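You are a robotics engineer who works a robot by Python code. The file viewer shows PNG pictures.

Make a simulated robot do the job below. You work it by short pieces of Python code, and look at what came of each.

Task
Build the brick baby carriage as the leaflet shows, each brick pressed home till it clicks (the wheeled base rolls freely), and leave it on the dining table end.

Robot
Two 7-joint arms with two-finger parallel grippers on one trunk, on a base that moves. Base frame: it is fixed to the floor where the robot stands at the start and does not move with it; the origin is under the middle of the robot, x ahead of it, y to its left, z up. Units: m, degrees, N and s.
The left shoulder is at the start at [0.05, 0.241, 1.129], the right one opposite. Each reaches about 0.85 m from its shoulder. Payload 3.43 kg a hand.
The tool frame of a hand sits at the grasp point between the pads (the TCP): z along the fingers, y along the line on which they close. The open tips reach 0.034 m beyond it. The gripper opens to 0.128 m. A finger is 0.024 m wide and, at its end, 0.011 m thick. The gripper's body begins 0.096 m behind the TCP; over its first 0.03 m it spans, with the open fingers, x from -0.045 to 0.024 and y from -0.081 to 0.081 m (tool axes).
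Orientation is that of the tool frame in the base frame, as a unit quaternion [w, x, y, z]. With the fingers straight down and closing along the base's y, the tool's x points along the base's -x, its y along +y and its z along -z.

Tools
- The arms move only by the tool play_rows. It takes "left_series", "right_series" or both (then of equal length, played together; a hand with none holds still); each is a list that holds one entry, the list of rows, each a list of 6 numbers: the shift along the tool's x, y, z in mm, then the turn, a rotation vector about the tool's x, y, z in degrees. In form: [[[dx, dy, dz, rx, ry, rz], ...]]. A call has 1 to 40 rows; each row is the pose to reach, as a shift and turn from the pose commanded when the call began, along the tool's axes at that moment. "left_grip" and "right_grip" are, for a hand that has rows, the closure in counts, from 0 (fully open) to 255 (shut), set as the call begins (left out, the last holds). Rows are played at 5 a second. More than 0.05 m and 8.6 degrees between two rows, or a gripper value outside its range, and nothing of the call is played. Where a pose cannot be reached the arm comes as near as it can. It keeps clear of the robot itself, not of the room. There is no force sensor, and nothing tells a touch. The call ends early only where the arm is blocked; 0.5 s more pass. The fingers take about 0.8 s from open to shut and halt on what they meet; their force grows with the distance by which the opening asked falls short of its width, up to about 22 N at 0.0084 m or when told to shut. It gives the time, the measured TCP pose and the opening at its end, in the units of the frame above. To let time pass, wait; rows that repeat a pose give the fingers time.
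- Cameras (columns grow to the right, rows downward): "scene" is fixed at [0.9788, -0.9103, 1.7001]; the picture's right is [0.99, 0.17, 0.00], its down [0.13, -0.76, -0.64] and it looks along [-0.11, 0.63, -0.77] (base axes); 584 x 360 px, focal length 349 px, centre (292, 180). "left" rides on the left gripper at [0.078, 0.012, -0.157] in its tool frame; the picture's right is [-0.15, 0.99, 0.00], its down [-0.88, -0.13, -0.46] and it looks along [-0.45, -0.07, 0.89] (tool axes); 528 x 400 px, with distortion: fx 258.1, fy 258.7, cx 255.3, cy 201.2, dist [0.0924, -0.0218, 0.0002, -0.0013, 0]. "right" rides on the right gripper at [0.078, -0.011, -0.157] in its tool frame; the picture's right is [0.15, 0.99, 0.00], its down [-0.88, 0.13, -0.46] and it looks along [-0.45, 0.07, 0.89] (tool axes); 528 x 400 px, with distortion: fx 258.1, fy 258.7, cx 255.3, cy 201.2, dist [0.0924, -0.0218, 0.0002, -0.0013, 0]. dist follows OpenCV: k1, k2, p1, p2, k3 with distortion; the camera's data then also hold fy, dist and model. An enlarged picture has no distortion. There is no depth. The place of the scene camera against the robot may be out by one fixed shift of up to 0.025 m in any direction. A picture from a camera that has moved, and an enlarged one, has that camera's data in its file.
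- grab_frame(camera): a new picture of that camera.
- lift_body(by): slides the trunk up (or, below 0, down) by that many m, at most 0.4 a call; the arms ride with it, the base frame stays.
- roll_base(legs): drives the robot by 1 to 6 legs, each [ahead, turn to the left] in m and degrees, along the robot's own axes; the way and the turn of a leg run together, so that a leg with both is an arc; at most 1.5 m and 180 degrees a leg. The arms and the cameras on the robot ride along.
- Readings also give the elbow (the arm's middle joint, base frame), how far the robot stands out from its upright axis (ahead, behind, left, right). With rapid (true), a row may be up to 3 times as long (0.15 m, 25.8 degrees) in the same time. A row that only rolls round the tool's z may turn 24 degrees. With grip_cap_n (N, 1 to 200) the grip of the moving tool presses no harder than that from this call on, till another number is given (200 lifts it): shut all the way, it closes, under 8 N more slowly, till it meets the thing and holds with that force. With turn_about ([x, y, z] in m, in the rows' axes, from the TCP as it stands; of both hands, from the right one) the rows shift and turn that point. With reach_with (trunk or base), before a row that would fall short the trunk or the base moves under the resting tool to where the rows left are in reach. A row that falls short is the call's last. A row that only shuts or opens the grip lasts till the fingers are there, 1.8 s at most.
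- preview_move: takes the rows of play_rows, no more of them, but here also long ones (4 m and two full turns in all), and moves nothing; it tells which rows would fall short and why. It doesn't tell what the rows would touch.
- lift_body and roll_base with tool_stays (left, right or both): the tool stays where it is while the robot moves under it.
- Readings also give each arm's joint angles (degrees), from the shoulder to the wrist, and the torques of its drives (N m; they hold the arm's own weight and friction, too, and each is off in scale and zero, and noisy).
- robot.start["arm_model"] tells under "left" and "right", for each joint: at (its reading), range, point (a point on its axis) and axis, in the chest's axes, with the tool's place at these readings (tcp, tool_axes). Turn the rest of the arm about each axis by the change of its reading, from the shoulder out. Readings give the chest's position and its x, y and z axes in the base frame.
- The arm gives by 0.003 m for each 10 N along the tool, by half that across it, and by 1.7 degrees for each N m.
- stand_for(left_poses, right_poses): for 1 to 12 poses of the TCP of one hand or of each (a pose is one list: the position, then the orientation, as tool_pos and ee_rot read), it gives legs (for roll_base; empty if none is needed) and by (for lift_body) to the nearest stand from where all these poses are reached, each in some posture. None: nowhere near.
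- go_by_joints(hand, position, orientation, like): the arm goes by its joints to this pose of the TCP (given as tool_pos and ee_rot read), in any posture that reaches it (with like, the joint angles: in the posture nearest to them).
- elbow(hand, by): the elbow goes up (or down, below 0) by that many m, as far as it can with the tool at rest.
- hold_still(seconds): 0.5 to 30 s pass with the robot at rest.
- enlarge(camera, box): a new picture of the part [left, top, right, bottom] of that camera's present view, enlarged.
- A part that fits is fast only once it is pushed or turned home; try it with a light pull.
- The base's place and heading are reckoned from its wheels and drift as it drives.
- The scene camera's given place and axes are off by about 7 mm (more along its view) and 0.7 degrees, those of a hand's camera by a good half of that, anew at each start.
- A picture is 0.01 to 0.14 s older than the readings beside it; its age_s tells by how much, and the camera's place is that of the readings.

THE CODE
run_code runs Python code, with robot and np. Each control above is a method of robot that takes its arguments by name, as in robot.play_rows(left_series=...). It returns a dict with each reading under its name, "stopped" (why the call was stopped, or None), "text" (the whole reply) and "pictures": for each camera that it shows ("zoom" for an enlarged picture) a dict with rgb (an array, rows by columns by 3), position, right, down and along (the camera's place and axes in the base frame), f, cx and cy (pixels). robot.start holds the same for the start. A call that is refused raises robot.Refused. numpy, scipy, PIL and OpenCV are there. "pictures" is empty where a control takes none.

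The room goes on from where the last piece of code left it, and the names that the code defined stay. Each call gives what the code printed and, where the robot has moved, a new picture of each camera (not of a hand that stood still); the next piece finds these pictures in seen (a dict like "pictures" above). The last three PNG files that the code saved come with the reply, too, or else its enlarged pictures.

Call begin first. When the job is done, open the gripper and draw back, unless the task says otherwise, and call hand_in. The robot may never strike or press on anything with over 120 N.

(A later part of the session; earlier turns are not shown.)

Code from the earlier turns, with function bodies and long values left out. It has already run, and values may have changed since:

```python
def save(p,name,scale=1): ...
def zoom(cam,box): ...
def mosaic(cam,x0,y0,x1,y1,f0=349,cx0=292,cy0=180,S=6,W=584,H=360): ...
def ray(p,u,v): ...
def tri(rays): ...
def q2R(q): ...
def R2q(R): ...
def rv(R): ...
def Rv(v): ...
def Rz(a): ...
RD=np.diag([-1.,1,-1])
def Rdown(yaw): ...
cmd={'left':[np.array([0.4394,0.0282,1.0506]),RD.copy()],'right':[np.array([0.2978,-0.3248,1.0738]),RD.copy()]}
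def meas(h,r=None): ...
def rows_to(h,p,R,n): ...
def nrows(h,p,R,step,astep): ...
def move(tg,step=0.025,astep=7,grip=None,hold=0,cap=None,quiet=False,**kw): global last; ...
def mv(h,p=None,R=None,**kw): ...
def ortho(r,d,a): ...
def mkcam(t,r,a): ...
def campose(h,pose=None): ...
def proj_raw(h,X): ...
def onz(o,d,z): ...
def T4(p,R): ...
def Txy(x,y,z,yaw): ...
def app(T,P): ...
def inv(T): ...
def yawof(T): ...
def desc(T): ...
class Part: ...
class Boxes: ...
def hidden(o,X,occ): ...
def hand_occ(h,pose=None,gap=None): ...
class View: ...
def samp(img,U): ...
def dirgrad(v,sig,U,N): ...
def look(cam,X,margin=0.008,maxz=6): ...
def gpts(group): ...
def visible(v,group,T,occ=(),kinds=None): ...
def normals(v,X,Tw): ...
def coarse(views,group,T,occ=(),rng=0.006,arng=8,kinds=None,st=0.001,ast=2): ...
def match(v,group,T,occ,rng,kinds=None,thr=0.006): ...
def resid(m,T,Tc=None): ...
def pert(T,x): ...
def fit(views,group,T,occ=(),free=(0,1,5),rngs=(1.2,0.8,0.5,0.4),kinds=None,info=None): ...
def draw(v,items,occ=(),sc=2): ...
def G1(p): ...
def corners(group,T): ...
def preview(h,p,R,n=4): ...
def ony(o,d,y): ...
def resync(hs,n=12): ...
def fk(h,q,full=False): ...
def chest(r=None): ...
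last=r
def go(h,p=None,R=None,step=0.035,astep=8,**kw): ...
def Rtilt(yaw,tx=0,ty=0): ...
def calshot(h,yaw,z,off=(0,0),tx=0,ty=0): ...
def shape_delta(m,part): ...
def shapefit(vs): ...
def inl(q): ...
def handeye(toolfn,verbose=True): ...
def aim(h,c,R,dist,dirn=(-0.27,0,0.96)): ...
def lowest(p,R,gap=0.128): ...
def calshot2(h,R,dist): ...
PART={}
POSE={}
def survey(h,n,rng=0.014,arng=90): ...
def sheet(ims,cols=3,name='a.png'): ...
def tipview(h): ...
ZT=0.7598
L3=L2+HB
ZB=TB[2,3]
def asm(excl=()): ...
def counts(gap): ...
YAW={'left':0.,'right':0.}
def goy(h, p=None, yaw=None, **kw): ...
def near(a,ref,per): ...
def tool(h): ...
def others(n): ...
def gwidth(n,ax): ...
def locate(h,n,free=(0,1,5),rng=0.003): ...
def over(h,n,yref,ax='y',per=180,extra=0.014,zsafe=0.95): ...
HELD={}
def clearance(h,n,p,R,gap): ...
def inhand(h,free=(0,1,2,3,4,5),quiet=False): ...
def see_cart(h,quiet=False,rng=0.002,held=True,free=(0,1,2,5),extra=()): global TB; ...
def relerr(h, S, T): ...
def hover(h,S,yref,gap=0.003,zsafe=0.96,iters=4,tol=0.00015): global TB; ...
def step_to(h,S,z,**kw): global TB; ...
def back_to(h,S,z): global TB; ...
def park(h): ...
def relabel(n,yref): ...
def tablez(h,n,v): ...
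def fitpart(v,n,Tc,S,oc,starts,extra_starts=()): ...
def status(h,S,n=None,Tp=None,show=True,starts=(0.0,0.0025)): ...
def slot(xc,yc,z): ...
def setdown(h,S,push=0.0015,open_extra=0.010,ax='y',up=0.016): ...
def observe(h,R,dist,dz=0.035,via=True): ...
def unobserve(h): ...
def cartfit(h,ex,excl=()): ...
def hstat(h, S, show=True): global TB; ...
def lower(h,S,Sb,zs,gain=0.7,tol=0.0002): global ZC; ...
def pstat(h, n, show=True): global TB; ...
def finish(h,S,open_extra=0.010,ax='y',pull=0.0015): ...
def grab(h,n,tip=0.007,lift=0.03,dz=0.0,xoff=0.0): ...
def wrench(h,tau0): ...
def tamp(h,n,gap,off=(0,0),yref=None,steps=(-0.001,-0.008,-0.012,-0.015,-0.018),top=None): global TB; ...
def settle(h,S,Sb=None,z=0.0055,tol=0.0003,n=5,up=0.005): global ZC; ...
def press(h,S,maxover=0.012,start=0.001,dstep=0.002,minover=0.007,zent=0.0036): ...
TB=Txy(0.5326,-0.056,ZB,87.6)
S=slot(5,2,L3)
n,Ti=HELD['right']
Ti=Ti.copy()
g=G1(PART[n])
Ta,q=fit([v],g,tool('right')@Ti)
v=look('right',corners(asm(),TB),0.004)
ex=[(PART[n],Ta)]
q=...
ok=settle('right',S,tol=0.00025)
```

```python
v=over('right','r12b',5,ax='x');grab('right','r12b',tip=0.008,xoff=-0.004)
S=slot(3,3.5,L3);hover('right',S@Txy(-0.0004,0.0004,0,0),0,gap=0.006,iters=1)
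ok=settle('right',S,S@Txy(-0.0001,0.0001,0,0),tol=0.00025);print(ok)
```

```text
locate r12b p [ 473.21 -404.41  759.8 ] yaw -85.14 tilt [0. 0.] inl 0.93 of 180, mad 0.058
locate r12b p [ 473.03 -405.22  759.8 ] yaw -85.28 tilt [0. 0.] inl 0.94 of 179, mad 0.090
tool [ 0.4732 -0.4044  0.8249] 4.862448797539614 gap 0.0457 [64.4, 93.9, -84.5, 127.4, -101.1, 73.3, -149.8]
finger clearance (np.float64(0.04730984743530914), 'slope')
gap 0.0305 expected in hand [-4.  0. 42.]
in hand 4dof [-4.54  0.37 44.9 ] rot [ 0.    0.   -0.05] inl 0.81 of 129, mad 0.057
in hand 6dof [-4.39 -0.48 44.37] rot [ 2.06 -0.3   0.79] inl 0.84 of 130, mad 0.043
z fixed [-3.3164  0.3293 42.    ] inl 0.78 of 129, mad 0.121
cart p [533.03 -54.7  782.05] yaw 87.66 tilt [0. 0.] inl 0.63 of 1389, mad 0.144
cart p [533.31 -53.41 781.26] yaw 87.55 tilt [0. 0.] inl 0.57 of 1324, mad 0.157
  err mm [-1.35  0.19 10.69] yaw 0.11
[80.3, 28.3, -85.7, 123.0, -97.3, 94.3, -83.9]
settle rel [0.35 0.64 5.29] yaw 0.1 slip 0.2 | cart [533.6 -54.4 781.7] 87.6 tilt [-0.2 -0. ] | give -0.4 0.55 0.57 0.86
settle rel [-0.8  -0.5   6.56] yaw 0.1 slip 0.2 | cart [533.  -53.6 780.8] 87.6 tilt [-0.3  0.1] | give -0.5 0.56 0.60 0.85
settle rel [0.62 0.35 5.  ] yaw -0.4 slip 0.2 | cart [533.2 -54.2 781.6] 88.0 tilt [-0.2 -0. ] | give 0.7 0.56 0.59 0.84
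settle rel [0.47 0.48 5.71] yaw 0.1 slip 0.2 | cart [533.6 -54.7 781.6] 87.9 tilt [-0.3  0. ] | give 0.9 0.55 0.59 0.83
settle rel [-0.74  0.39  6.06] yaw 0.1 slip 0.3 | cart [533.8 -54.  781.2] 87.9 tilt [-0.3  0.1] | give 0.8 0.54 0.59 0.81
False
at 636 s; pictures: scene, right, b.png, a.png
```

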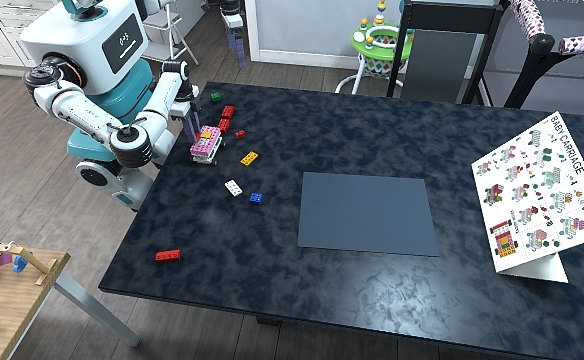

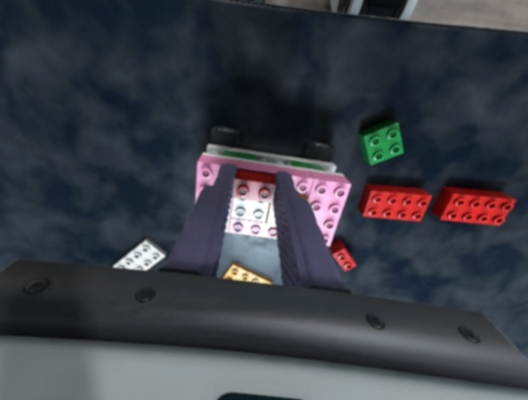

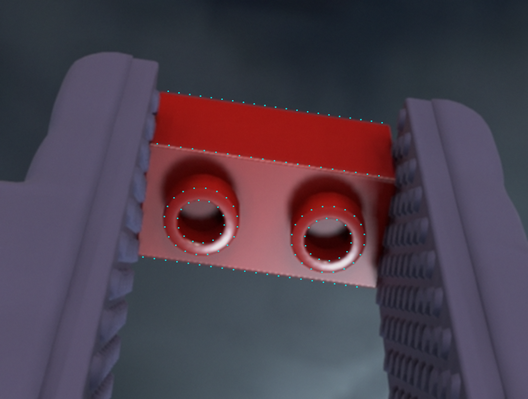

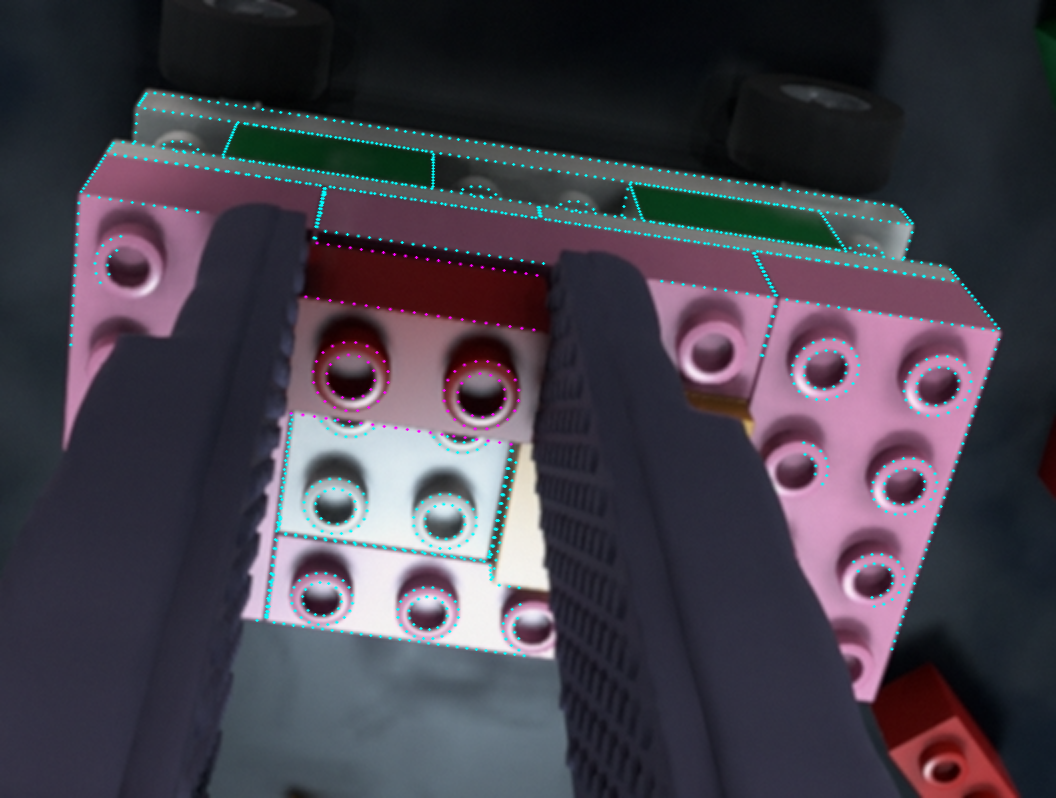

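```python
def settle(h,S,Sb=None,z=0.0055,tol=0.0003,n=7,up=0.003,gain=0.45):
    global ZC
    Sb=S if Sb is None else Sb
    for it in range(n):
        e,a=relerr(h,Sb,TB);p0=cmd[h][0].copy();ZC=p0[2]-e[2]
        if it>0 and np.abs(e[:2]).max()<tol and abs(a)<0.4: return True
        c=np.where(abs(e[:2])>0.00015,e[:2]*gain,0)+np.sign(e[:2])*np.maximum(abs(e[:2])-0.0008,0)*(1-gain)
        p=p0-TB[:3,:3]@np.r_[c,0];p[2]=max(ZC+z+up,p0[2])
        goy(h,p,YAW[h]-(a*0.6 if abs(a)>0.3 else 0),step=0.003)
        p[2]=ZC+z;mv(h,p,step=0.002,hold=2,quiet=True);print('settle',end=' ');s=hstat(h,S)
    e,a=relerr(h,Sb,TB);ZC=cmd[h][0][2]-e[2]
    return np.abs(e[:2]).max()<0.00045
Ti=HELD['right'][1];print(Ti[:3,3]);Ti[2,3]+=0.0008;Ti[0,3]-=0.00033
print(settle('right',S,z=0.006))
for d in(0.004,0.0025,0.001):
    mv('right',[*cmd['right'][0][:2],ZC+d],step=0.001,hold=2,quiet=True);print(d,end=' ');s=hstat('right',S)
```

```text
[-0.0033  0.0003  0.042 ]
settle rel [-0.91  0.24  6.33] yaw 0.1 slip 0.4 | cart [534.  -53.5 781.3] 87.8 tilt [-0.3  0. ] | give 0.6 0.56 0.60 0.83
settle rel [ 0.32 -0.18  5.96] yaw 0.1 slip 0.4 | cart [533.7 -54.3 781.7] 87.9 tilt [-0.2  0. ] | give 0.8 0.56 0.58 0.83
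settle rel [ 0.2  -0.23  6.98] yaw 0.1 slip 0.3 | cart [533.5 -54.3 781.1] 87.9 tilt [-0.3 -0. ] | give 1.2 0.55 0.59 0.89
True
0.004 rel [ 0.28 -0.27  4.07] yaw 0.1 slip 0.3 | cart [533.5 -54.4 781.3] 87.9 tilt [-0.3 -0.1] | give -0.1 0.55 0.59 0.88
0.0025 rel [ 0.09 -0.12  3.09] yaw -0.0 slip 0.3 | cart [533.6 -54.1 780.8] 88.0 tilt [-0.2  0. ] | give 0.0 0.54 0.57 0.86
0.001 rel [ 0.1  -0.13  2.62] yaw -0.0 slip 0.3 | cart [533.6 -54.1 779.8] 88.0 tilt [-0.2  0.1] | give 2.5 0.57 0.57 0.86
at 644 s; pictures: scene, a.png
```

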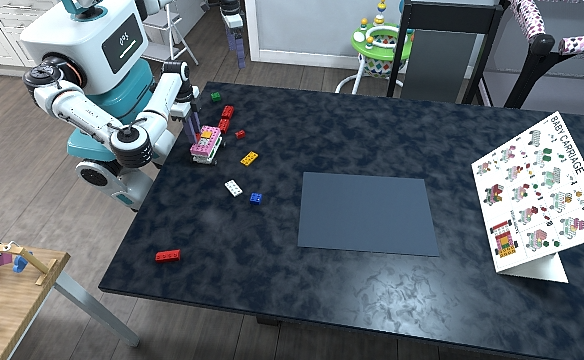

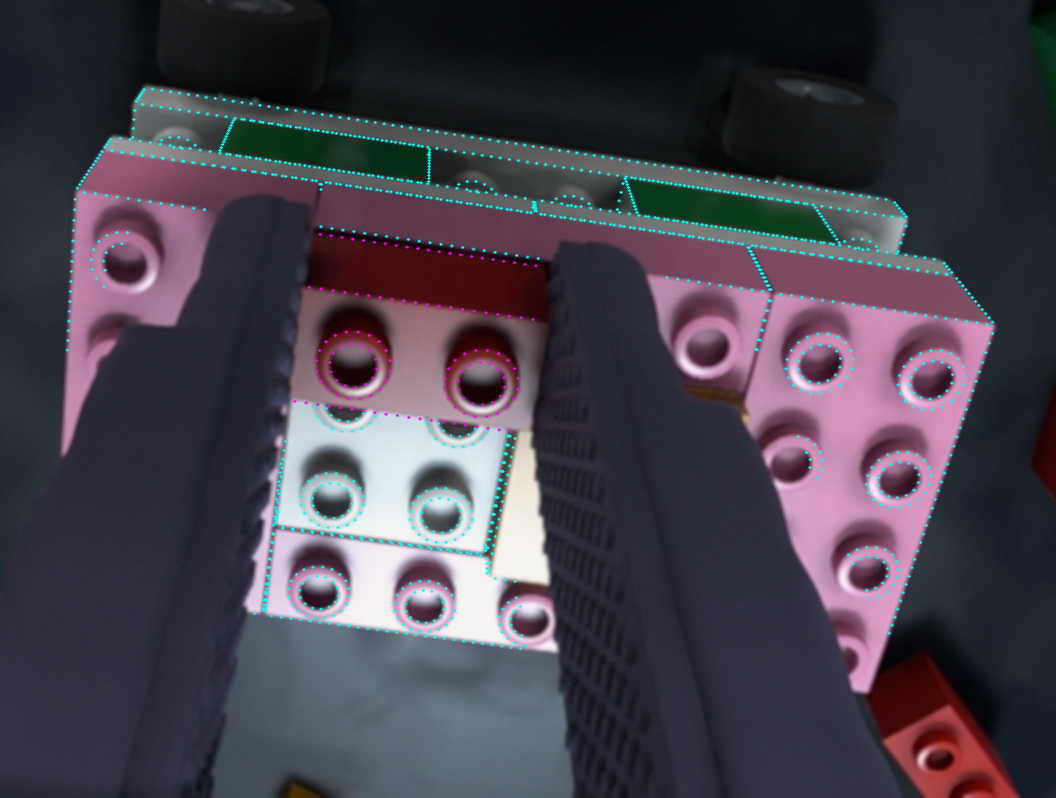

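```python
def press(h,S,maxover=0.012,start=0.001,dstep=0.002,minover=0.007,zent=0.0036,z0=None):
    zprev=None
    for d in np.arange(start,-maxover-1e-6,-dstep):
        mv(h,[*cmd[h][0][:2],ZC+d],step=0.001,hold=2,quiet=True);pm,_=meas(h);TB[2,3]=ZB-(pm[2]-cmd[h][0][2])
        print('%.1f'%(d*1000),end=' ');s=hstat(h,S);z=s['e'][2]
        if z>zent and d<0: print('NOT ENTERED');mv(h,[*cmd[h][0][:2],ZC+0.0055],step=0.002,hold=2,quiet=True);TB[2,3]=ZB;hstat(h,S);return False
        if s['q']<0.42 or abs(s['slip'])>0.0015 or np.abs(s['e'][:2]).max()>0.0012 or np.abs(s['tilt']).max()>2: print('ODD');return False
        if z0 is None: z0=z
        if zprev is not None and z0-z>0.002 and z<0.0009 and zprev-z<0.00025 and d<=-minover+1e-6: print('HOME travel %.1f'%((z0-z)*1000));return True
        zprev=z
    print('END travel %.1f'%((z0-z)*1000));return z0-z>0.002
if press('right',S,start=-0.001,maxover=0.009,z0=0.003):
    finish('right',S,ax='x')
    v=over('right','r12a',-45,ax='x');grab('right','r12a',tip=0.008,xoff=0.004)
    S=slot(3,0.5,L3);hover('right',S@Txy(-0.0004,-0.0004,0,0),0,gap=0.006,iters=1)
```

```text
-1.0 rel [ 0.11 -0.13  1.6 ] yaw -0.0 slip 0.3 | cart [533.6 -54.1 778.8] 88.0 tilt [-0.2  0.1] | give 2.7 0.57 0.58 0.90
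-3.0 rel [ 0.09 -0.14 -0.18] yaw -0.0 slip 0.3 | cart [533.6 -54.1 778.6] 88.0 tilt [-0.2  0.1] | give 4.2 0.54 0.56 0.88
-5.0 rel [ 0.06 -0.15 -0.21] yaw -0.0 slip 0.3 | cart [533.6 -54.1 776.6] 88.0 tilt [-0.1  0.1] | give 6.2 0.53 0.55 0.86
-7.0 rel [ 0.07 -0.15 -0.21] yaw -0.0 slip 0.3 | cart [533.6 -54.1 774.6] 88.0 tilt [-0.1  0.1] | give 8.1 0.55 0.56 0.86
HOME travel 3.2
pull rel [ 0.02 -0.74 -0.3 ] yaw 0.2 slip 0.3 | cart [533.1 -54.1 784.2] 87.7 tilt [ 1.1 -0.2] | give -1.0 0.44 0.59 0.83
after r12b z -0.81 0.68 | free [-0.3  -0.25 -1.84] [ 0.3  1.1 -0.4] 0.82 | cart [531.7 -53.9 781.6] 88.0 tilt [-0.3 -0.1] 0.54 | give -0.3
locate r12a p [625.87  55.22 759.8 ] yaw 43.28 tilt [0. 0.] inl 0.92 of 180, mad 0.055
locate r12a p [626.17  55.21 759.8 ] yaw 43.33 tilt [0. 0.] inl 0.88 of 180, mad 0.062
tool [0.6259 0.0552 0.8249] -46.724794208120734 gap 0.0456 [78.0, 1.5, -90.9, 76.7, -101.4, 86.0, -57.7]
finger clearance (np.float64(0.026702464940193803), 'cart')
gap 0.0306 expected in hand [ 4.  0. 42.]
in hand 4dof [ 4.22  0.35 44.05] rot [0.   0.   0.05] inl 0.89 of 136, mad 0.062
in hand 6dof [ 4.19  0.14 44.18] rot [0.59 0.04 0.29] inl 0.90 of 136, mad 0.052
z fixed [ 4.9736  0.2833 42.    ] inl 0.82 of 136, mad 0.066
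cart p [531.42 -53.83 782.43] yaw 88.01 tilt [0. 0.] inl 0.59 of 2277, mad 0.142
cart p [531.1  -54.16 781.61] yaw 88.05 tilt [0. 0.] inl 0.58 of 2132, mad 0.140
  err mm [ 0.32 -0.3  10.72] yaw -0.04
[81.2, 27.6, -85.2, 112.3, -97.0, 93.5, -94.0]
at 664 s; pictures: scene, right, b.png, a.png
```

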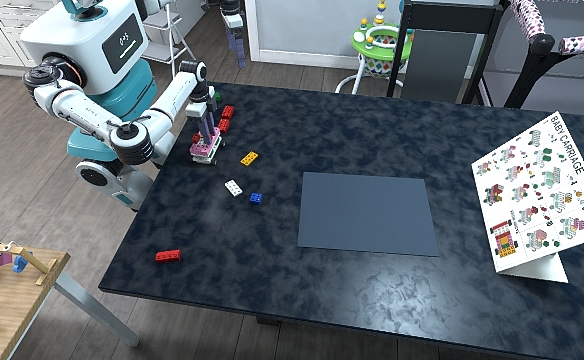

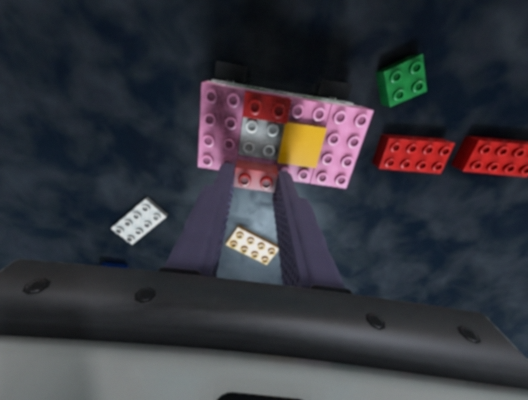

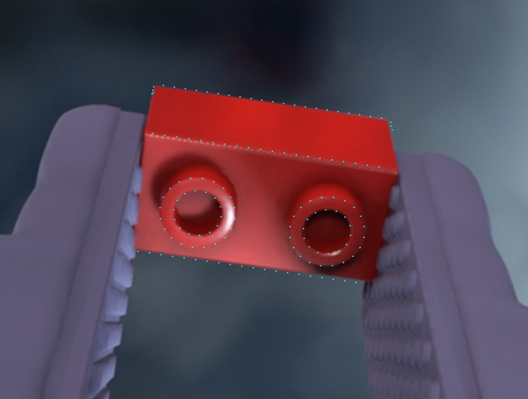

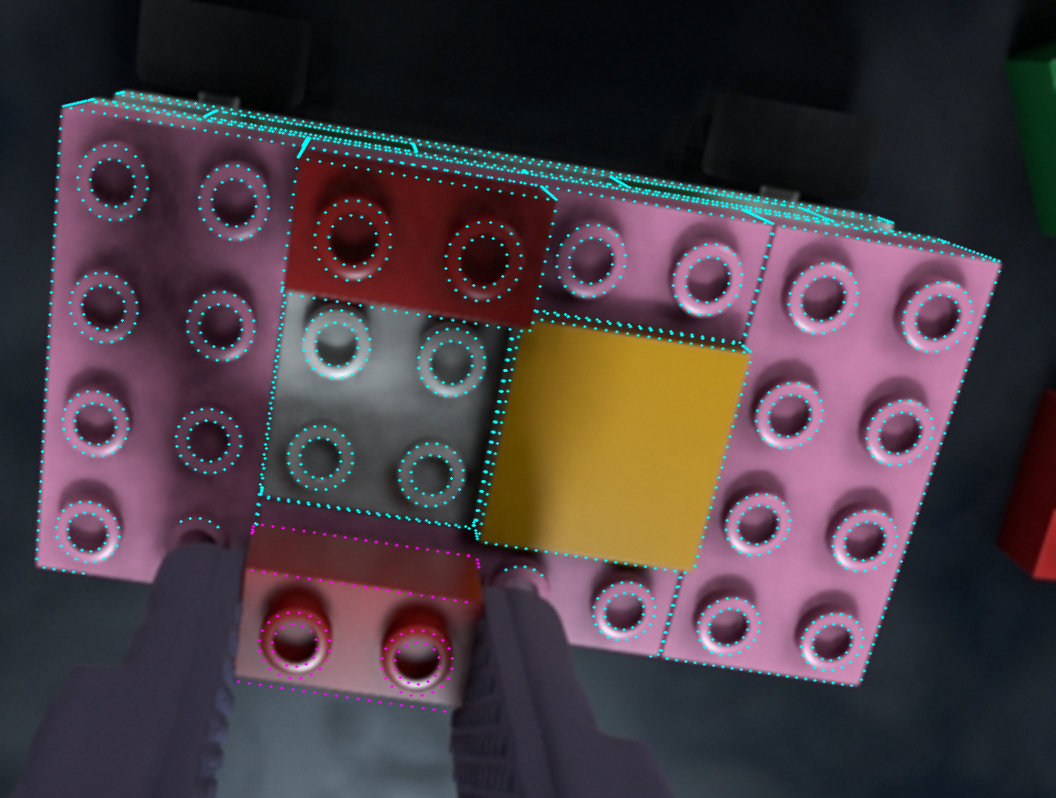

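```python
v,Ta,T6=inhand('right')
n,Ti=HELD['right'];Tn=Ti.copy();Tn[2,3]=0.0425;Tb_,q=fit([v],G1(PART[n]),tool('right')@Tn);print((inv(tool('right'))@Tb_)[:3,3]*1000,q)
save(draw(v,[(G1(PART[n]),Tb_)]),'a.png')
```

```text
in hand 4dof [ 3.17  0.26 48.01] rot [ 0.    0.   -0.42] inl 0.72 of 138, mad 0.098
in hand 6dof [ 2.67 -0.08 49.72] rot [1.41 0.71 0.31] inl 0.75 of 138, mad 0.045
[ 5.0669  0.2805 42.5   ] inl 0.71 of 138, mad 0.113
at 664 s; pictures: a.png
```

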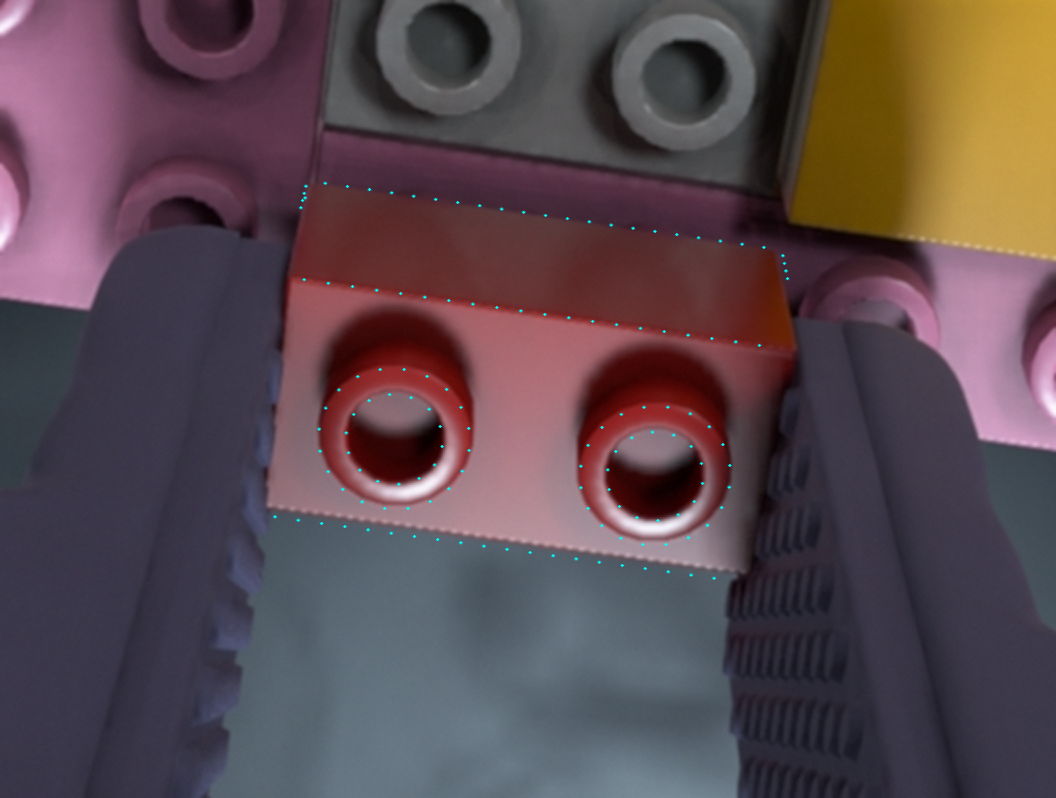

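```python
Tn=Ti.copy();Tn[2,3]=0.0427;Tb_,q=fit([v],G1(PART[n]),tool('right')@Tn,kinds=(3,4));Tb_,q=fit([v],G1(PART[n]),Tb_,kinds=(3,4),free=(0,1));Y=inv(tool('right'))@Tb_;print(Y[:3,3]*1000,rv(Y[:3,:3]@Ti[:3,:3].T),q)
HELD['right'][1]=T4(Y[:3,3],Ti[:3,:3])
ok=settle('right',S,z=0.006) and press('right',S,start=0.003,maxover=0.009,z0=0.003)
if ok:
    finish('right',S,ax='x',pull=0)
    s=tamp('right','r12a',0.008,off=(0,0),steps=(-0.001,-0.006,-0.010))
    s=tamp('right','r12b',0.008,off=(0,0),steps=(-0.001,-0.006,-0.010))
```

```text
[ 5.2035  0.2657 42.7   ] [ 0.      0.     -0.1734] inl 0.88 of 68, mad 0.062
settle rel [-0.22 -0.2   5.52] yaw -0.0 slip -0.6 | cart [531.2 -54.  781.5] 88.1 tilt [0.2 0.2] | give 0.1 0.57 0.59 0.58
3.0 rel [-0.21 -0.28  5.92] yaw -0.1 slip 0.2 | cart [531.1 -54.1 778.7] 88.1 tilt [0.2 0.2] | give 2.8 0.58 0.60 0.60
1.0 rel [-0.22 -0.28  5.93] yaw -0.1 slip 0.1 | cart [531.1 -54.  776.7] 88.1 tilt [0.1 0.2] | give 4.8 0.58 0.61 0.59
-1.0 rel [-0.21 -0.29  5.95] yaw -0.0 slip 0.2 | cart [531.1 -54.1 774.7] 88.1 tilt [0.2 0.2] | give 7.4 0.58 0.60 0.59
NOT ENTERED
rel [-0.21 -0.32  5.91] yaw -0.1 slip 0.2 | cart [531.  -54.1 781.3] 88.1 tilt [0.2 0.2] | give 0.9 0.58 0.60 0.59
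at 670 s; pictures: scene, right, a.png
```

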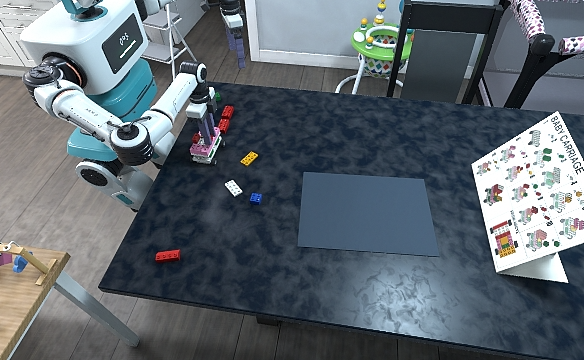

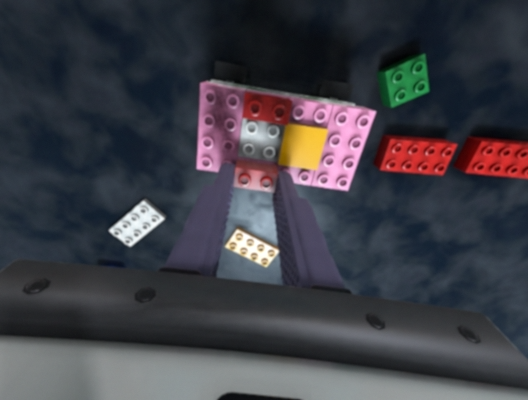

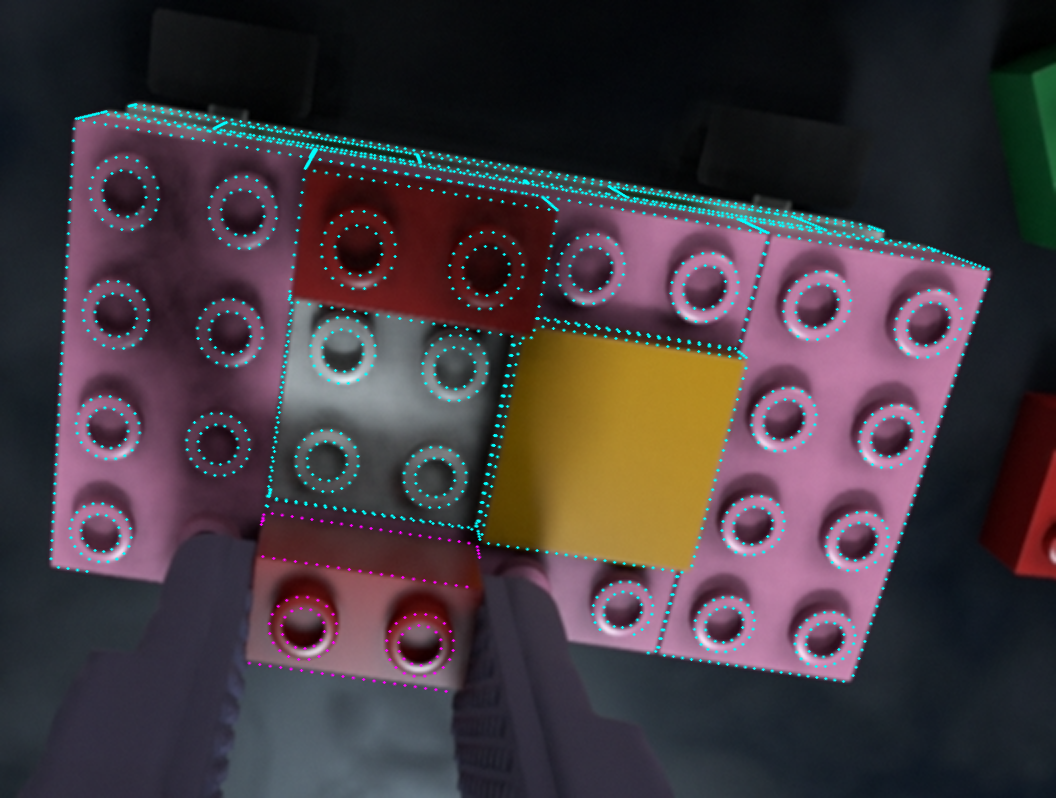

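```python
mv('right',cmd['right'][0]+[0,0,0.003],step=0.002,hold=2,quiet=True)
n,Ti=HELD['right'];g=G1(PART[n]);v=look('right',corners(g,tool('right')@Ti),0.004)
Tn=Ti.copy();Tn[2,3]=0.0444;Tn[0,3]=0.0045;Tb_,q=fit([v],g,tool('right')@Tn,kinds=(3,4),free=(0,1));Y=inv(tool('right'))@Tb_;print(Y[:3,3]*1000,q)
T5,q=fit([v],g,Tb_,free=(0,1,4));Y5=inv(tool('right'))@T5;print('pitch free',Y5[:3,3]*1000,rv(Y5[:3,:3]@Ti[:3,:3].T),q)
HELD['right'][1]=Y;TB[2,3]=ZB;s=hstat('right',S)
ok=settle('right',S,z=0.0055) and press('right',S,start=0.003,maxover=0.009,z0=0.003)
```

```text
[ 4.5116  0.372  44.4   ] inl 0.87 of 68, mad 0.091
pitch free [ 4.3659  0.3348 44.4   ] [-0.0046 -0.1422 -0.    ] inl 0.77 of 138, mad 0.115
rel [-0.18 -0.97  6.87] yaw -0.0 slip 0.3 | cart [531.1 -54.  781.7] 88.1 tilt [0.2 0.2] | give -0.3 0.58 0.59 0.76
settle rel [-0.3 -0.4  6. ] yaw -0.1 slip 0.3 | cart [531.1 -53.8 781.5] 88.1 tilt [0.2 0.2] | give 1.4 0.57 0.59 0.75
settle rel [-0.37 -0.2   5.9 ] yaw -0.0 slip 0.3 | cart [531.2 -53.6 781.4] 88.1 tilt [0.1 0.2] | give 0.6 0.57 0.58 0.76
settle rel [-0.35 -0.26  5.53] yaw -0.0 slip 0.3 | cart [531.  -53.4 781.7] 88.1 tilt [0.2 0.2] | give 0.2 0.58 0.60 0.76
settle rel [-0.24 -0.4   6.17] yaw -0.1 slip 0.3 | cart [530.8 -53.4 781.3] 88.1 tilt [0.2 0.2] | give 0.5 0.58 0.59 0.76
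settle rel [0.27 0.39 5.18] yaw -0.1 slip 0.3 | cart [531.4 -53.8 781.9] 88.1 tilt [0.1 0.2] | give -0.7 0.57 0.58 0.76
settle rel [0.33 0.19 6.46] yaw -0.1 slip 0.3 | cart [531.3 -54.  781.2] 88.1 tilt [0.1 0.2] | give 0.7 0.58 0.59 0.77
settle rel [-0.28  0.22  5.6 ] yaw -0.0 slip 0.3 | cart [531.5 -53.5 781.4] 88.1 tilt [0.1 0.2] | give 0.5 0.57 0.58 0.76
3.0 rel [ 0.11 -0.21  3.66] yaw -0.0 slip 0.3 | cart [531.  -53.9 781. ] 88.0 tilt [0.2 0.2] | give 0.4 0.59 0.59 0.75
1.0 rel [ 0.11 -0.19  3.06] yaw 0.0 slip 0.3 | cart [531.  -53.9 779.6] 88.0 tilt [0.1 0.2] | give 2.9 0.59 0.59 0.76
-1.0 rel [ 0.12 -0.24  2.07] yaw 0.0 slip 0.3 | cart [531.  -53.9 778.6] 88.0 tilt [0.2 0.2] | give 4.0 0.58 0.59 0.77
-3.0 rel [ 0.08 -0.18  0.08] yaw -0.0 slip 0.3 | cart [531.1 -53.8 778.6] 88.0 tilt [0.1 0.2] | give 4.1 0.58 0.58 0.76
-5.0 rel [ 0.09 -0.22  0.09] yaw -0.0 slip 0.3 | cart [531.  -53.8 776.6] 88.0 tilt [0.2 0.2] | give 6.1 0.60 0.59 0.76
-7.0 rel [ 0.1  -0.22  0.08] yaw -0.0 slip 0.3 | cart [531.  -53.8 774.6] 88.0 tilt [0.1 0.2] | give 8.1 0.60 0.59 0.76
HOME travel 2.9
at 687 s; pictures: scene, right, a.png
```

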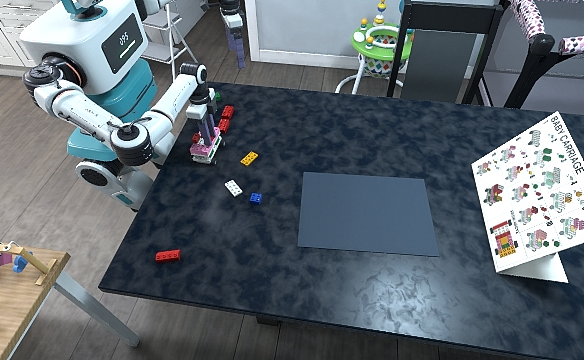

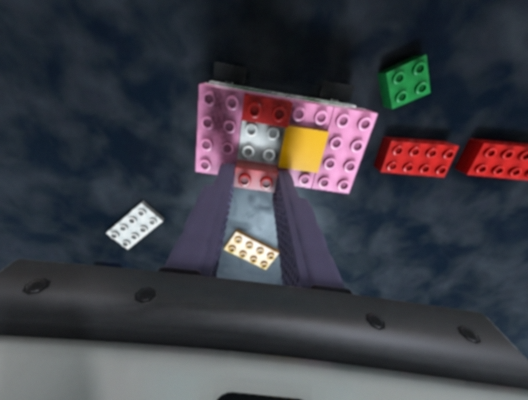

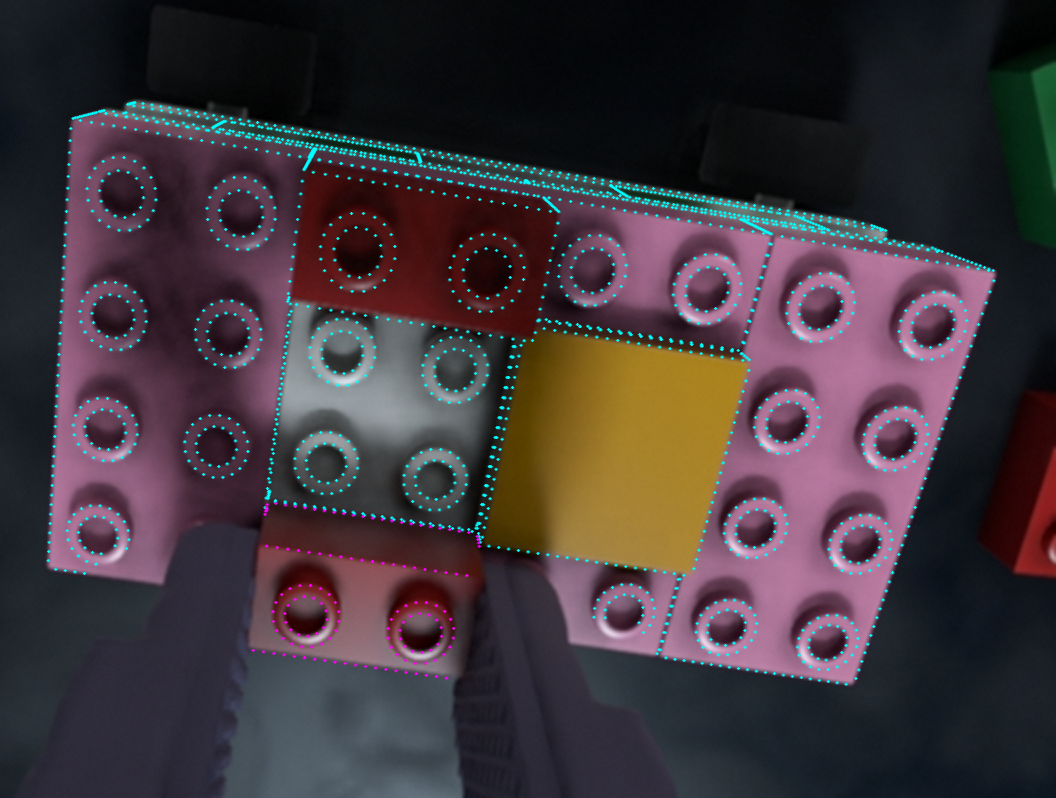

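```python
finish('right',S,ax='x',pull=0)
s=tamp('right','r12a',0.008,steps=(-0.001,-0.006,-0.010))
s=tamp('right','r12b',0.008,steps=(-0.001,-0.006,-0.010))
park('right')
v=over('left','r24b',0,extra=0.008);grab('left','r24b')
S=slot(1,2,L3);hover('left',S@Txy(-0.0016,0,0,0),90,gap=0.022,iters=2,tol=0.0005)
```

```text
after r12a z 1.14 0.54 | free [-0.19 -0.56 -2.84] [1.9 1.  0.1] 0.77 | cart [531.5 -53.3 781.2] 88.0 tilt [0.1 0.2] 0.59 | give 0.4
  r12a -1: tips 0.46 (0.37) give 2.4 F [ 0.  1. -4.] tilt [-0.1  0. ] xy [531.8 -53.9] 0.61
  r12a -6: tips 0.40 (0.25) give 7.3 F [  2.   1. -15.] tilt [-0.   0.2] xy [531.7 -53.9] 0.61
  r12a -10: tips 0.38 (0.22) give 10.3 F [  3.   0. -23.] tilt [0.1 0.3] xy [531.7 -53.9] 0.62
after r12a z 1.68 0.51 | free [-0.21 -0.42 -2.88] [ 2.5  1.  -0.3] 0.90 | cart [531.7 -53.9 781.3] 87.9 tilt [-0.1  0.2] 0.61 | give 0.6
  r12b -1: tips 0.72 (0.61) give 2.0 F [-1.  0. -4.] tilt [-0.2  0.2] xy [531.6 -54.1] 0.64
  r12b -6: tips 0.75 (0.53) give 6.9 F [ -1.   0. -13.] tilt [0.  0.3] xy [531.5 -54.1] 0.66
  r12b -10: tips 0.68 (0.41) give 10.1 F [  0.   0. -24.] tilt [0.2 0.4] xy [531.4 -54.1] 0.64
after r12b z 0.41 0.76 | free [-0.23 -0.51 -2.9 ] [ 1.4  1.2 -0.4] 0.93 | cart [531.4 -53.8 781.3] 87.8 tilt [-0.2  0.2] 0.66 | give 0.8
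locate r24b p [540.14 175.15 759.8 ] yaw 0.57 tilt [0. 0.] inl 0.81 of 465, mad 0.099
locate r24b p [540.28 175.62 759.8 ] yaw 0.29 tilt [0. 0.] inl 0.79 of 465, mad 0.095
tool [0.5401 0.1752 0.8249] 0.5650926454387922 gap 0.0711 [68.0, 47.8, -83.5, 121.8, -107.4, 89.4, -106.1]
finger clearance (np.float64(0.004697586436807205), 'r24a')
gap 0.0628 expected in hand [ 0.  0. 41.]
in hand 4dof [ 0.52  0.03 41.38] rot [ 0.    0.   -0.11] inl 0.84 of 426, mad 0.078
in hand 6dof [ 0.53  0.01 41.27] rot [ 0.08 -0.14 -0.08] inl 0.84 of 426, mad 0.079
cart p [531.05 -53.42 780.94] yaw 88.15 tilt [0. 0.] inl 0.72 of 1203, mad 0.112
cart p [531.27 -53.93 781.96] yaw 88.03 tilt [0. 0.] inl 0.64 of 1361, mad 0.129
  err mm [ 0.5   0.14 24.88] yaw 0.11
cart p [531.35 -54.47 782.19] yaw 87.90 tilt [0. 0.] inl 0.63 of 1359, mad 0.135
  err mm [ 0.54 -0.02 25.68] yaw 0.13
[84.5, -4.1, -86.9, 91.0, -95.4, 93.5, 2.9]
at 725 s; pictures: scene, right, left, b.png, a.png
```

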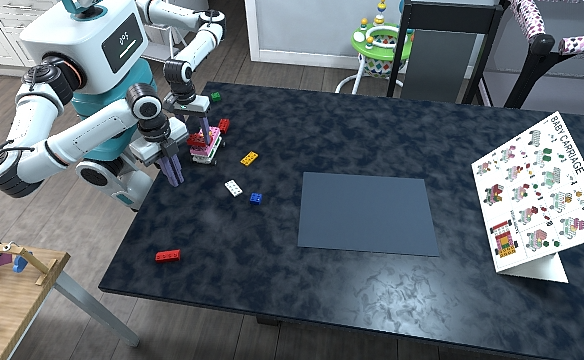

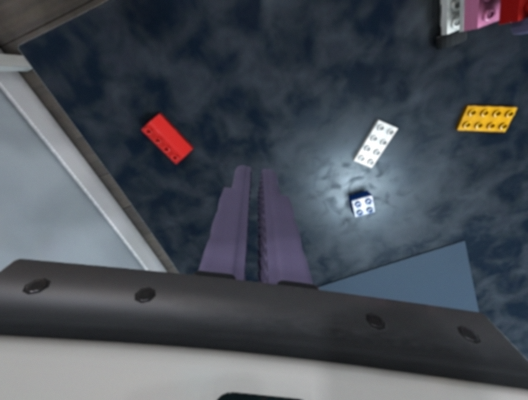

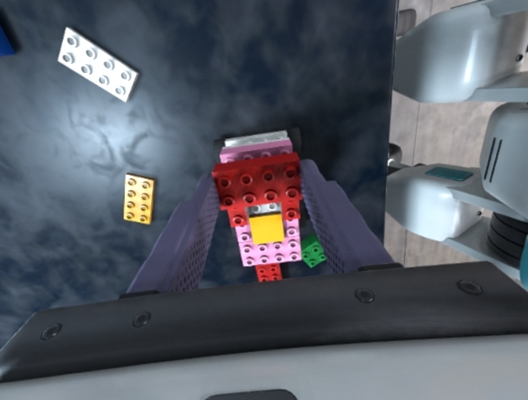

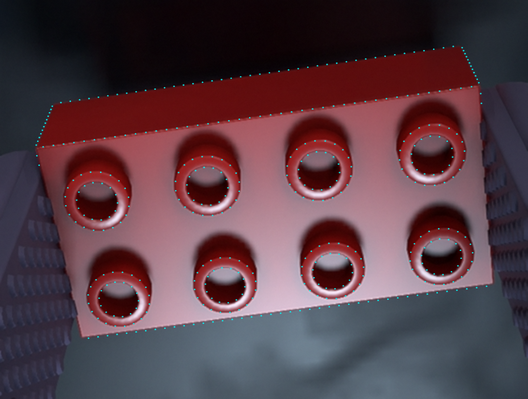

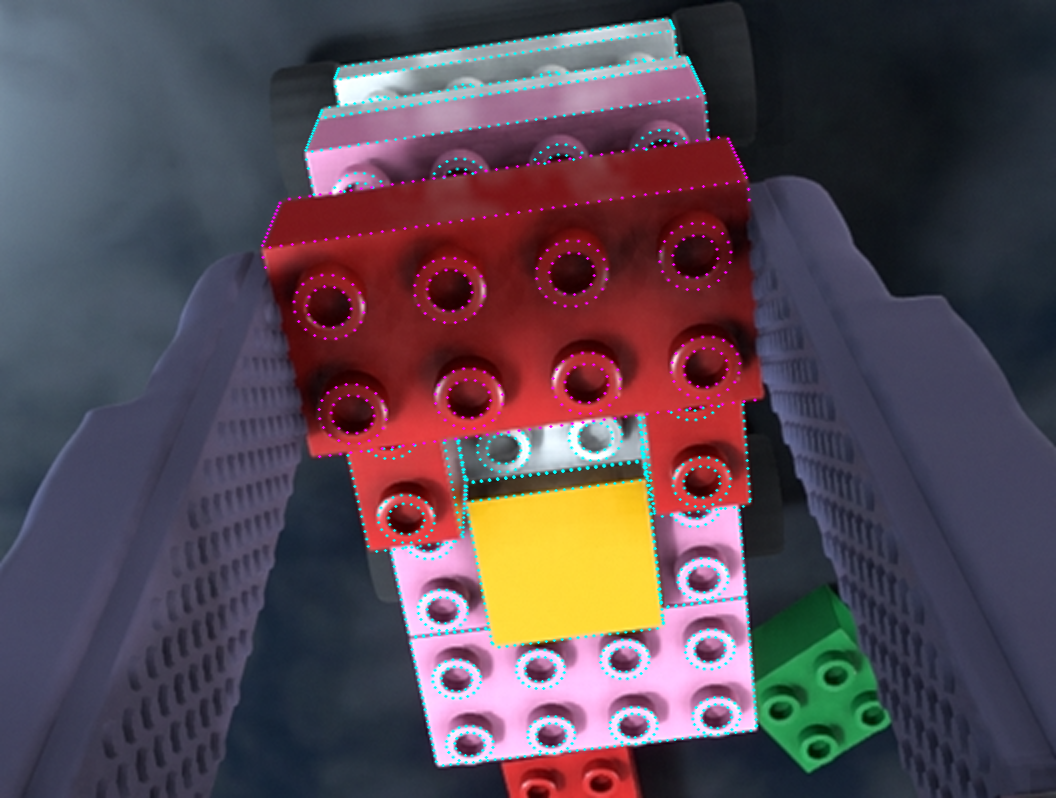

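```python
ok=lower('left',S,S@Txy(-0.0012,0,0,0),[0.013],gain=0.7) and settle('left',S,z=0.0055) and press('left',S,maxover=0.011,minover=0.009)
if ok:
    finish('left',S,pull=0);s=tamp('left','r24b',0.038,off=(0.003,0),steps=(-0.001,-0.012,-0.017,-0.021))
```

```text
13.0 rel [-1.96 -0.73 12.94] yaw 0.1 slip -0.0 | cart [530.7 -53.5 782.2] 87.9 tilt [-0. -0.] | give 0.1 0.59 0.59 0.85
settle rel [-0.21 -0.32  5.88] yaw 0.1 slip -0.0 | cart [530.8 -53.8 781.8] 87.9 tilt [-0.1  0. ] | give 0.9 0.56 0.56 0.84
settle rel [-0.2   0.19  5.22] yaw 0.1 slip -0.0 | cart [531.1 -53.7 782. ] 87.9 tilt [-0.1 -0. ] | give 0.8 0.56 0.56 0.84
1.0 rel [-0.06 -0.1   3.08] yaw 0.1 slip -0.0 | cart [530.8 -53.8 779.9] 87.9 tilt [ 0.1 -0.1] | give 2.5 0.58 0.57 0.84
-1.0 rel [-0.08 -0.11  2.83] yaw 0.1 slip -0.0 | cart [530.8 -53.8 778.2] 87.9 tilt [ 0.1 -0.2] | give 4.3 0.57 0.58 0.84
-3.0 rel [-0.11 -0.14  2.66] yaw 0.1 slip -0.0 | cart [530.8 -53.8 776.3] 87.9 tilt [ 0.1 -0.3] | give 6.2 0.56 0.58 0.84
-5.0 rel [-0.13 -0.14  2.42] yaw 0.1 slip -0.0 | cart [530.8 -53.8 774.6] 87.9 tilt [ 0.1 -0.3] | give 8.4 0.55 0.57 0.85
-7.0 rel [-0.19 -0.18  2.22] yaw 0.2 slip -0.0 | cart [530.8 -53.7 772.8] 87.9 tilt [ 0.3 -0.4] | give 10.1 0.52 0.57 0.84
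-9.0 rel [-0.21 -0.14 -0.12] yaw 0.2 slip 0.0 | cart [530.8 -53.7 773.2] 87.9 tilt [ 0.2 -0.2] | give 8.6 0.56 0.58 0.84
-11.0 rel [-0.21 -0.14 -0.2 ] yaw 0.2 slip 0.0 | cart [530.8 -53.7 771.3] 87.9 tilt [ 0.1 -0.3] | give 10.5 0.55 0.57 0.84
HOME travel 3.3
after r24b z -0.21 0.87 | free [ 0.18 -0.02 -0.35] [ 0.2 -0.5  0.2] 0.86 | cart [531.1 -53.7 782. ] 87.9 tilt [ 0.1 -0.4] 0.58 | give 0.9
  r24b -1: tips -0.04 (0.31) give 0.7 F [-1.  1. -2.] tilt [ 0.2 -0.3] xy [531.2 -53.5] 0.59
  r24b -12: tips -0.53 (0.19) give 12.4 F [  1.   1. -26.] tilt [ 0.1 -0.6] xy [531.2 -53.4] 0.54
  r24b -17: tips -0.71 (0.08) give 16.3 F [  1.  -0. -37.] tilt [ 0.  -0.6] xy [531.2 -53.3] 0.52
  r24b -21: tips -0.71 (0.16) give 20.8 F [  1.  -1. -46.] tilt [ 0.2 -0.7] xy [531.2 -53.3] 0.49
after r24b z -0.46 0.79 | free [ 0.07 -0.03 -0.37] [ 0.3 -0.4  0.2] 0.88 | cart [531.  -53.5 783.5] 87.9 tilt [ 0.  -0.2] 0.61 | give -0.3
at 754 s; pictures: scene, left, a.png
```

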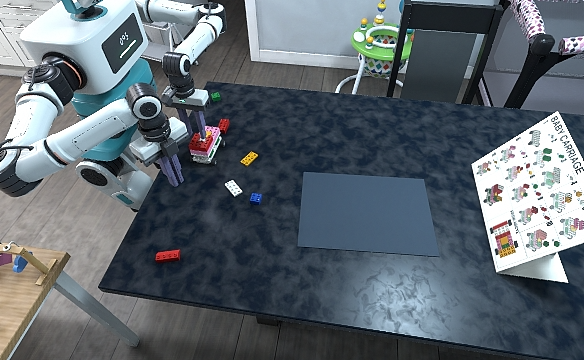

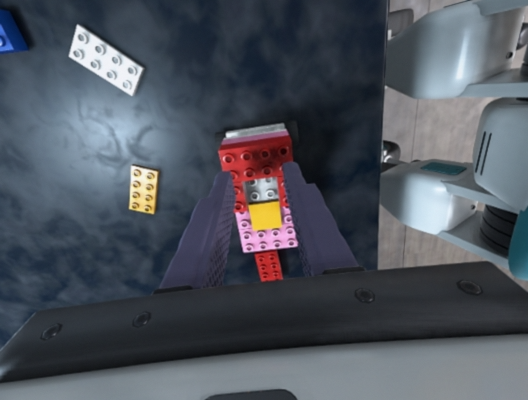

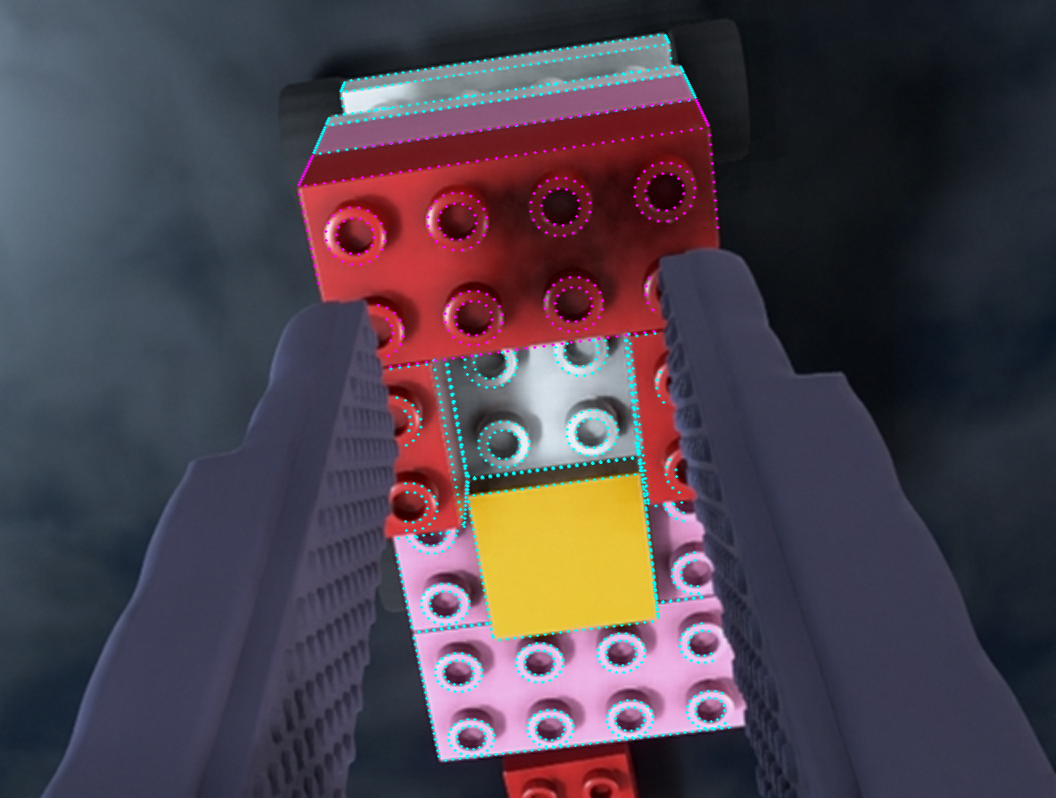

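```python
def grab(h,n,tip=0.007,lift=0.03,dz=0.0,xoff=0.0):
    T=POSE[n];yaw=near(yawof(T),YAW[h],90);p=np.r_[T[:2,3],ZT+dz+tip+0.034]-Rdown(yaw)@[xoff,0,0]
    c=clearance(h,n,p,Rdown(yaw),last[h+'_finger_gap']);print('finger clearance',c);assert c[0]>0.0015
    goy(h,p,yaw,step=0.008,hold=1)
    mv(h,grip=255,hold=2,quiet=True);Ti=inv(tool(h))@T;Ti[1,3]=0;Ti[2,3]=tip+0.034
    Ti[:3,:3]=RD@Rz(near(0,yawof(T)-yaw,90)); HELD[h]=[n,Ti]
    goy(h,p+[0,0,lift],step=0.01,hold=1);print('gap',last[h+'_finger_gap'],'expected in hand',Ti[:3,3]*1000)
    v,Ta,T6=inhand(h)
    Ts,q=fit([v],G1(PART[n]),Ta,free=(0,1,2,5),kinds=(3,4));print('studs only',(inv(tool(h))@Ts)[:3,3]*1000,q)
    HELD[h][1]=inv(tool(h))@Ta;del POSE[n]
    save(draw(v,[(G1(PART[n]),Ta)]),'b.png',0.5)
TB[2,3]=ZB
relabel('g22a',120);v=over('left','g22a',120,extra=0.012);grab('left','g22a')
S=slot(7,2,L3);hover('left',S@Txy(0.0008,0,0,0),90,gap=0.006,iters=2,tol=0.0005)
```

```text
locate g22a p [481.09  55.96 759.8 ] yaw 120.49 tilt [0. 0.] inl 0.96 of 270, mad 0.045
locate g22a p [481.45  55.33 759.8 ] yaw 120.57 tilt [0. 0.] inl 0.99 of 270, mad 0.053
tool [0.4811 0.056  0.8249] 120.4884913523072 gap 0.0436 [77.5, 25.0, -96.9, 123.2, -106.1, 86.3, 39.7]
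finger clearance (np.float64(0.013601590665536331), 'r24a')
gap 0.0305 expected in hand [ 0.  0. 41.]
in hand 4dof [-1.34  0.02 41.51] rot [ 0.    0.   -0.38] inl 0.91 of 224, mad 0.058
in hand 6dof [-1.34  0.06 41.56] rot [-0.1   0.06 -0.43] inl 0.91 of 224, mad 0.055
studs only [-0.6614  0.093  40.022 ] inl 0.92 of 136, mad 0.050
cart p [531.27 -53.83 782.42] yaw 88.19 tilt [0. 0.] inl 0.53 of 1903, mad 0.170
cart p [531.65 -54.37 781.55] yaw 88.07 tilt [0. 0.] inl 0.53 of 1769, mad 0.179
  err mm [ 0.52  0.5  10.76] yaw 0.12
cart p [531.85 -53.72 782.65] yaw 87.91 tilt [0. 0.] inl 0.52 of 1758, mad 0.177
  err mm [-0.66  0.31  8.81] yaw 0.16
[83.4, 13.5, -88.7, 107.8, -96.4, 91.8, 2.0]
at 767 s; pictures: scene, left, b.png, a.png
```

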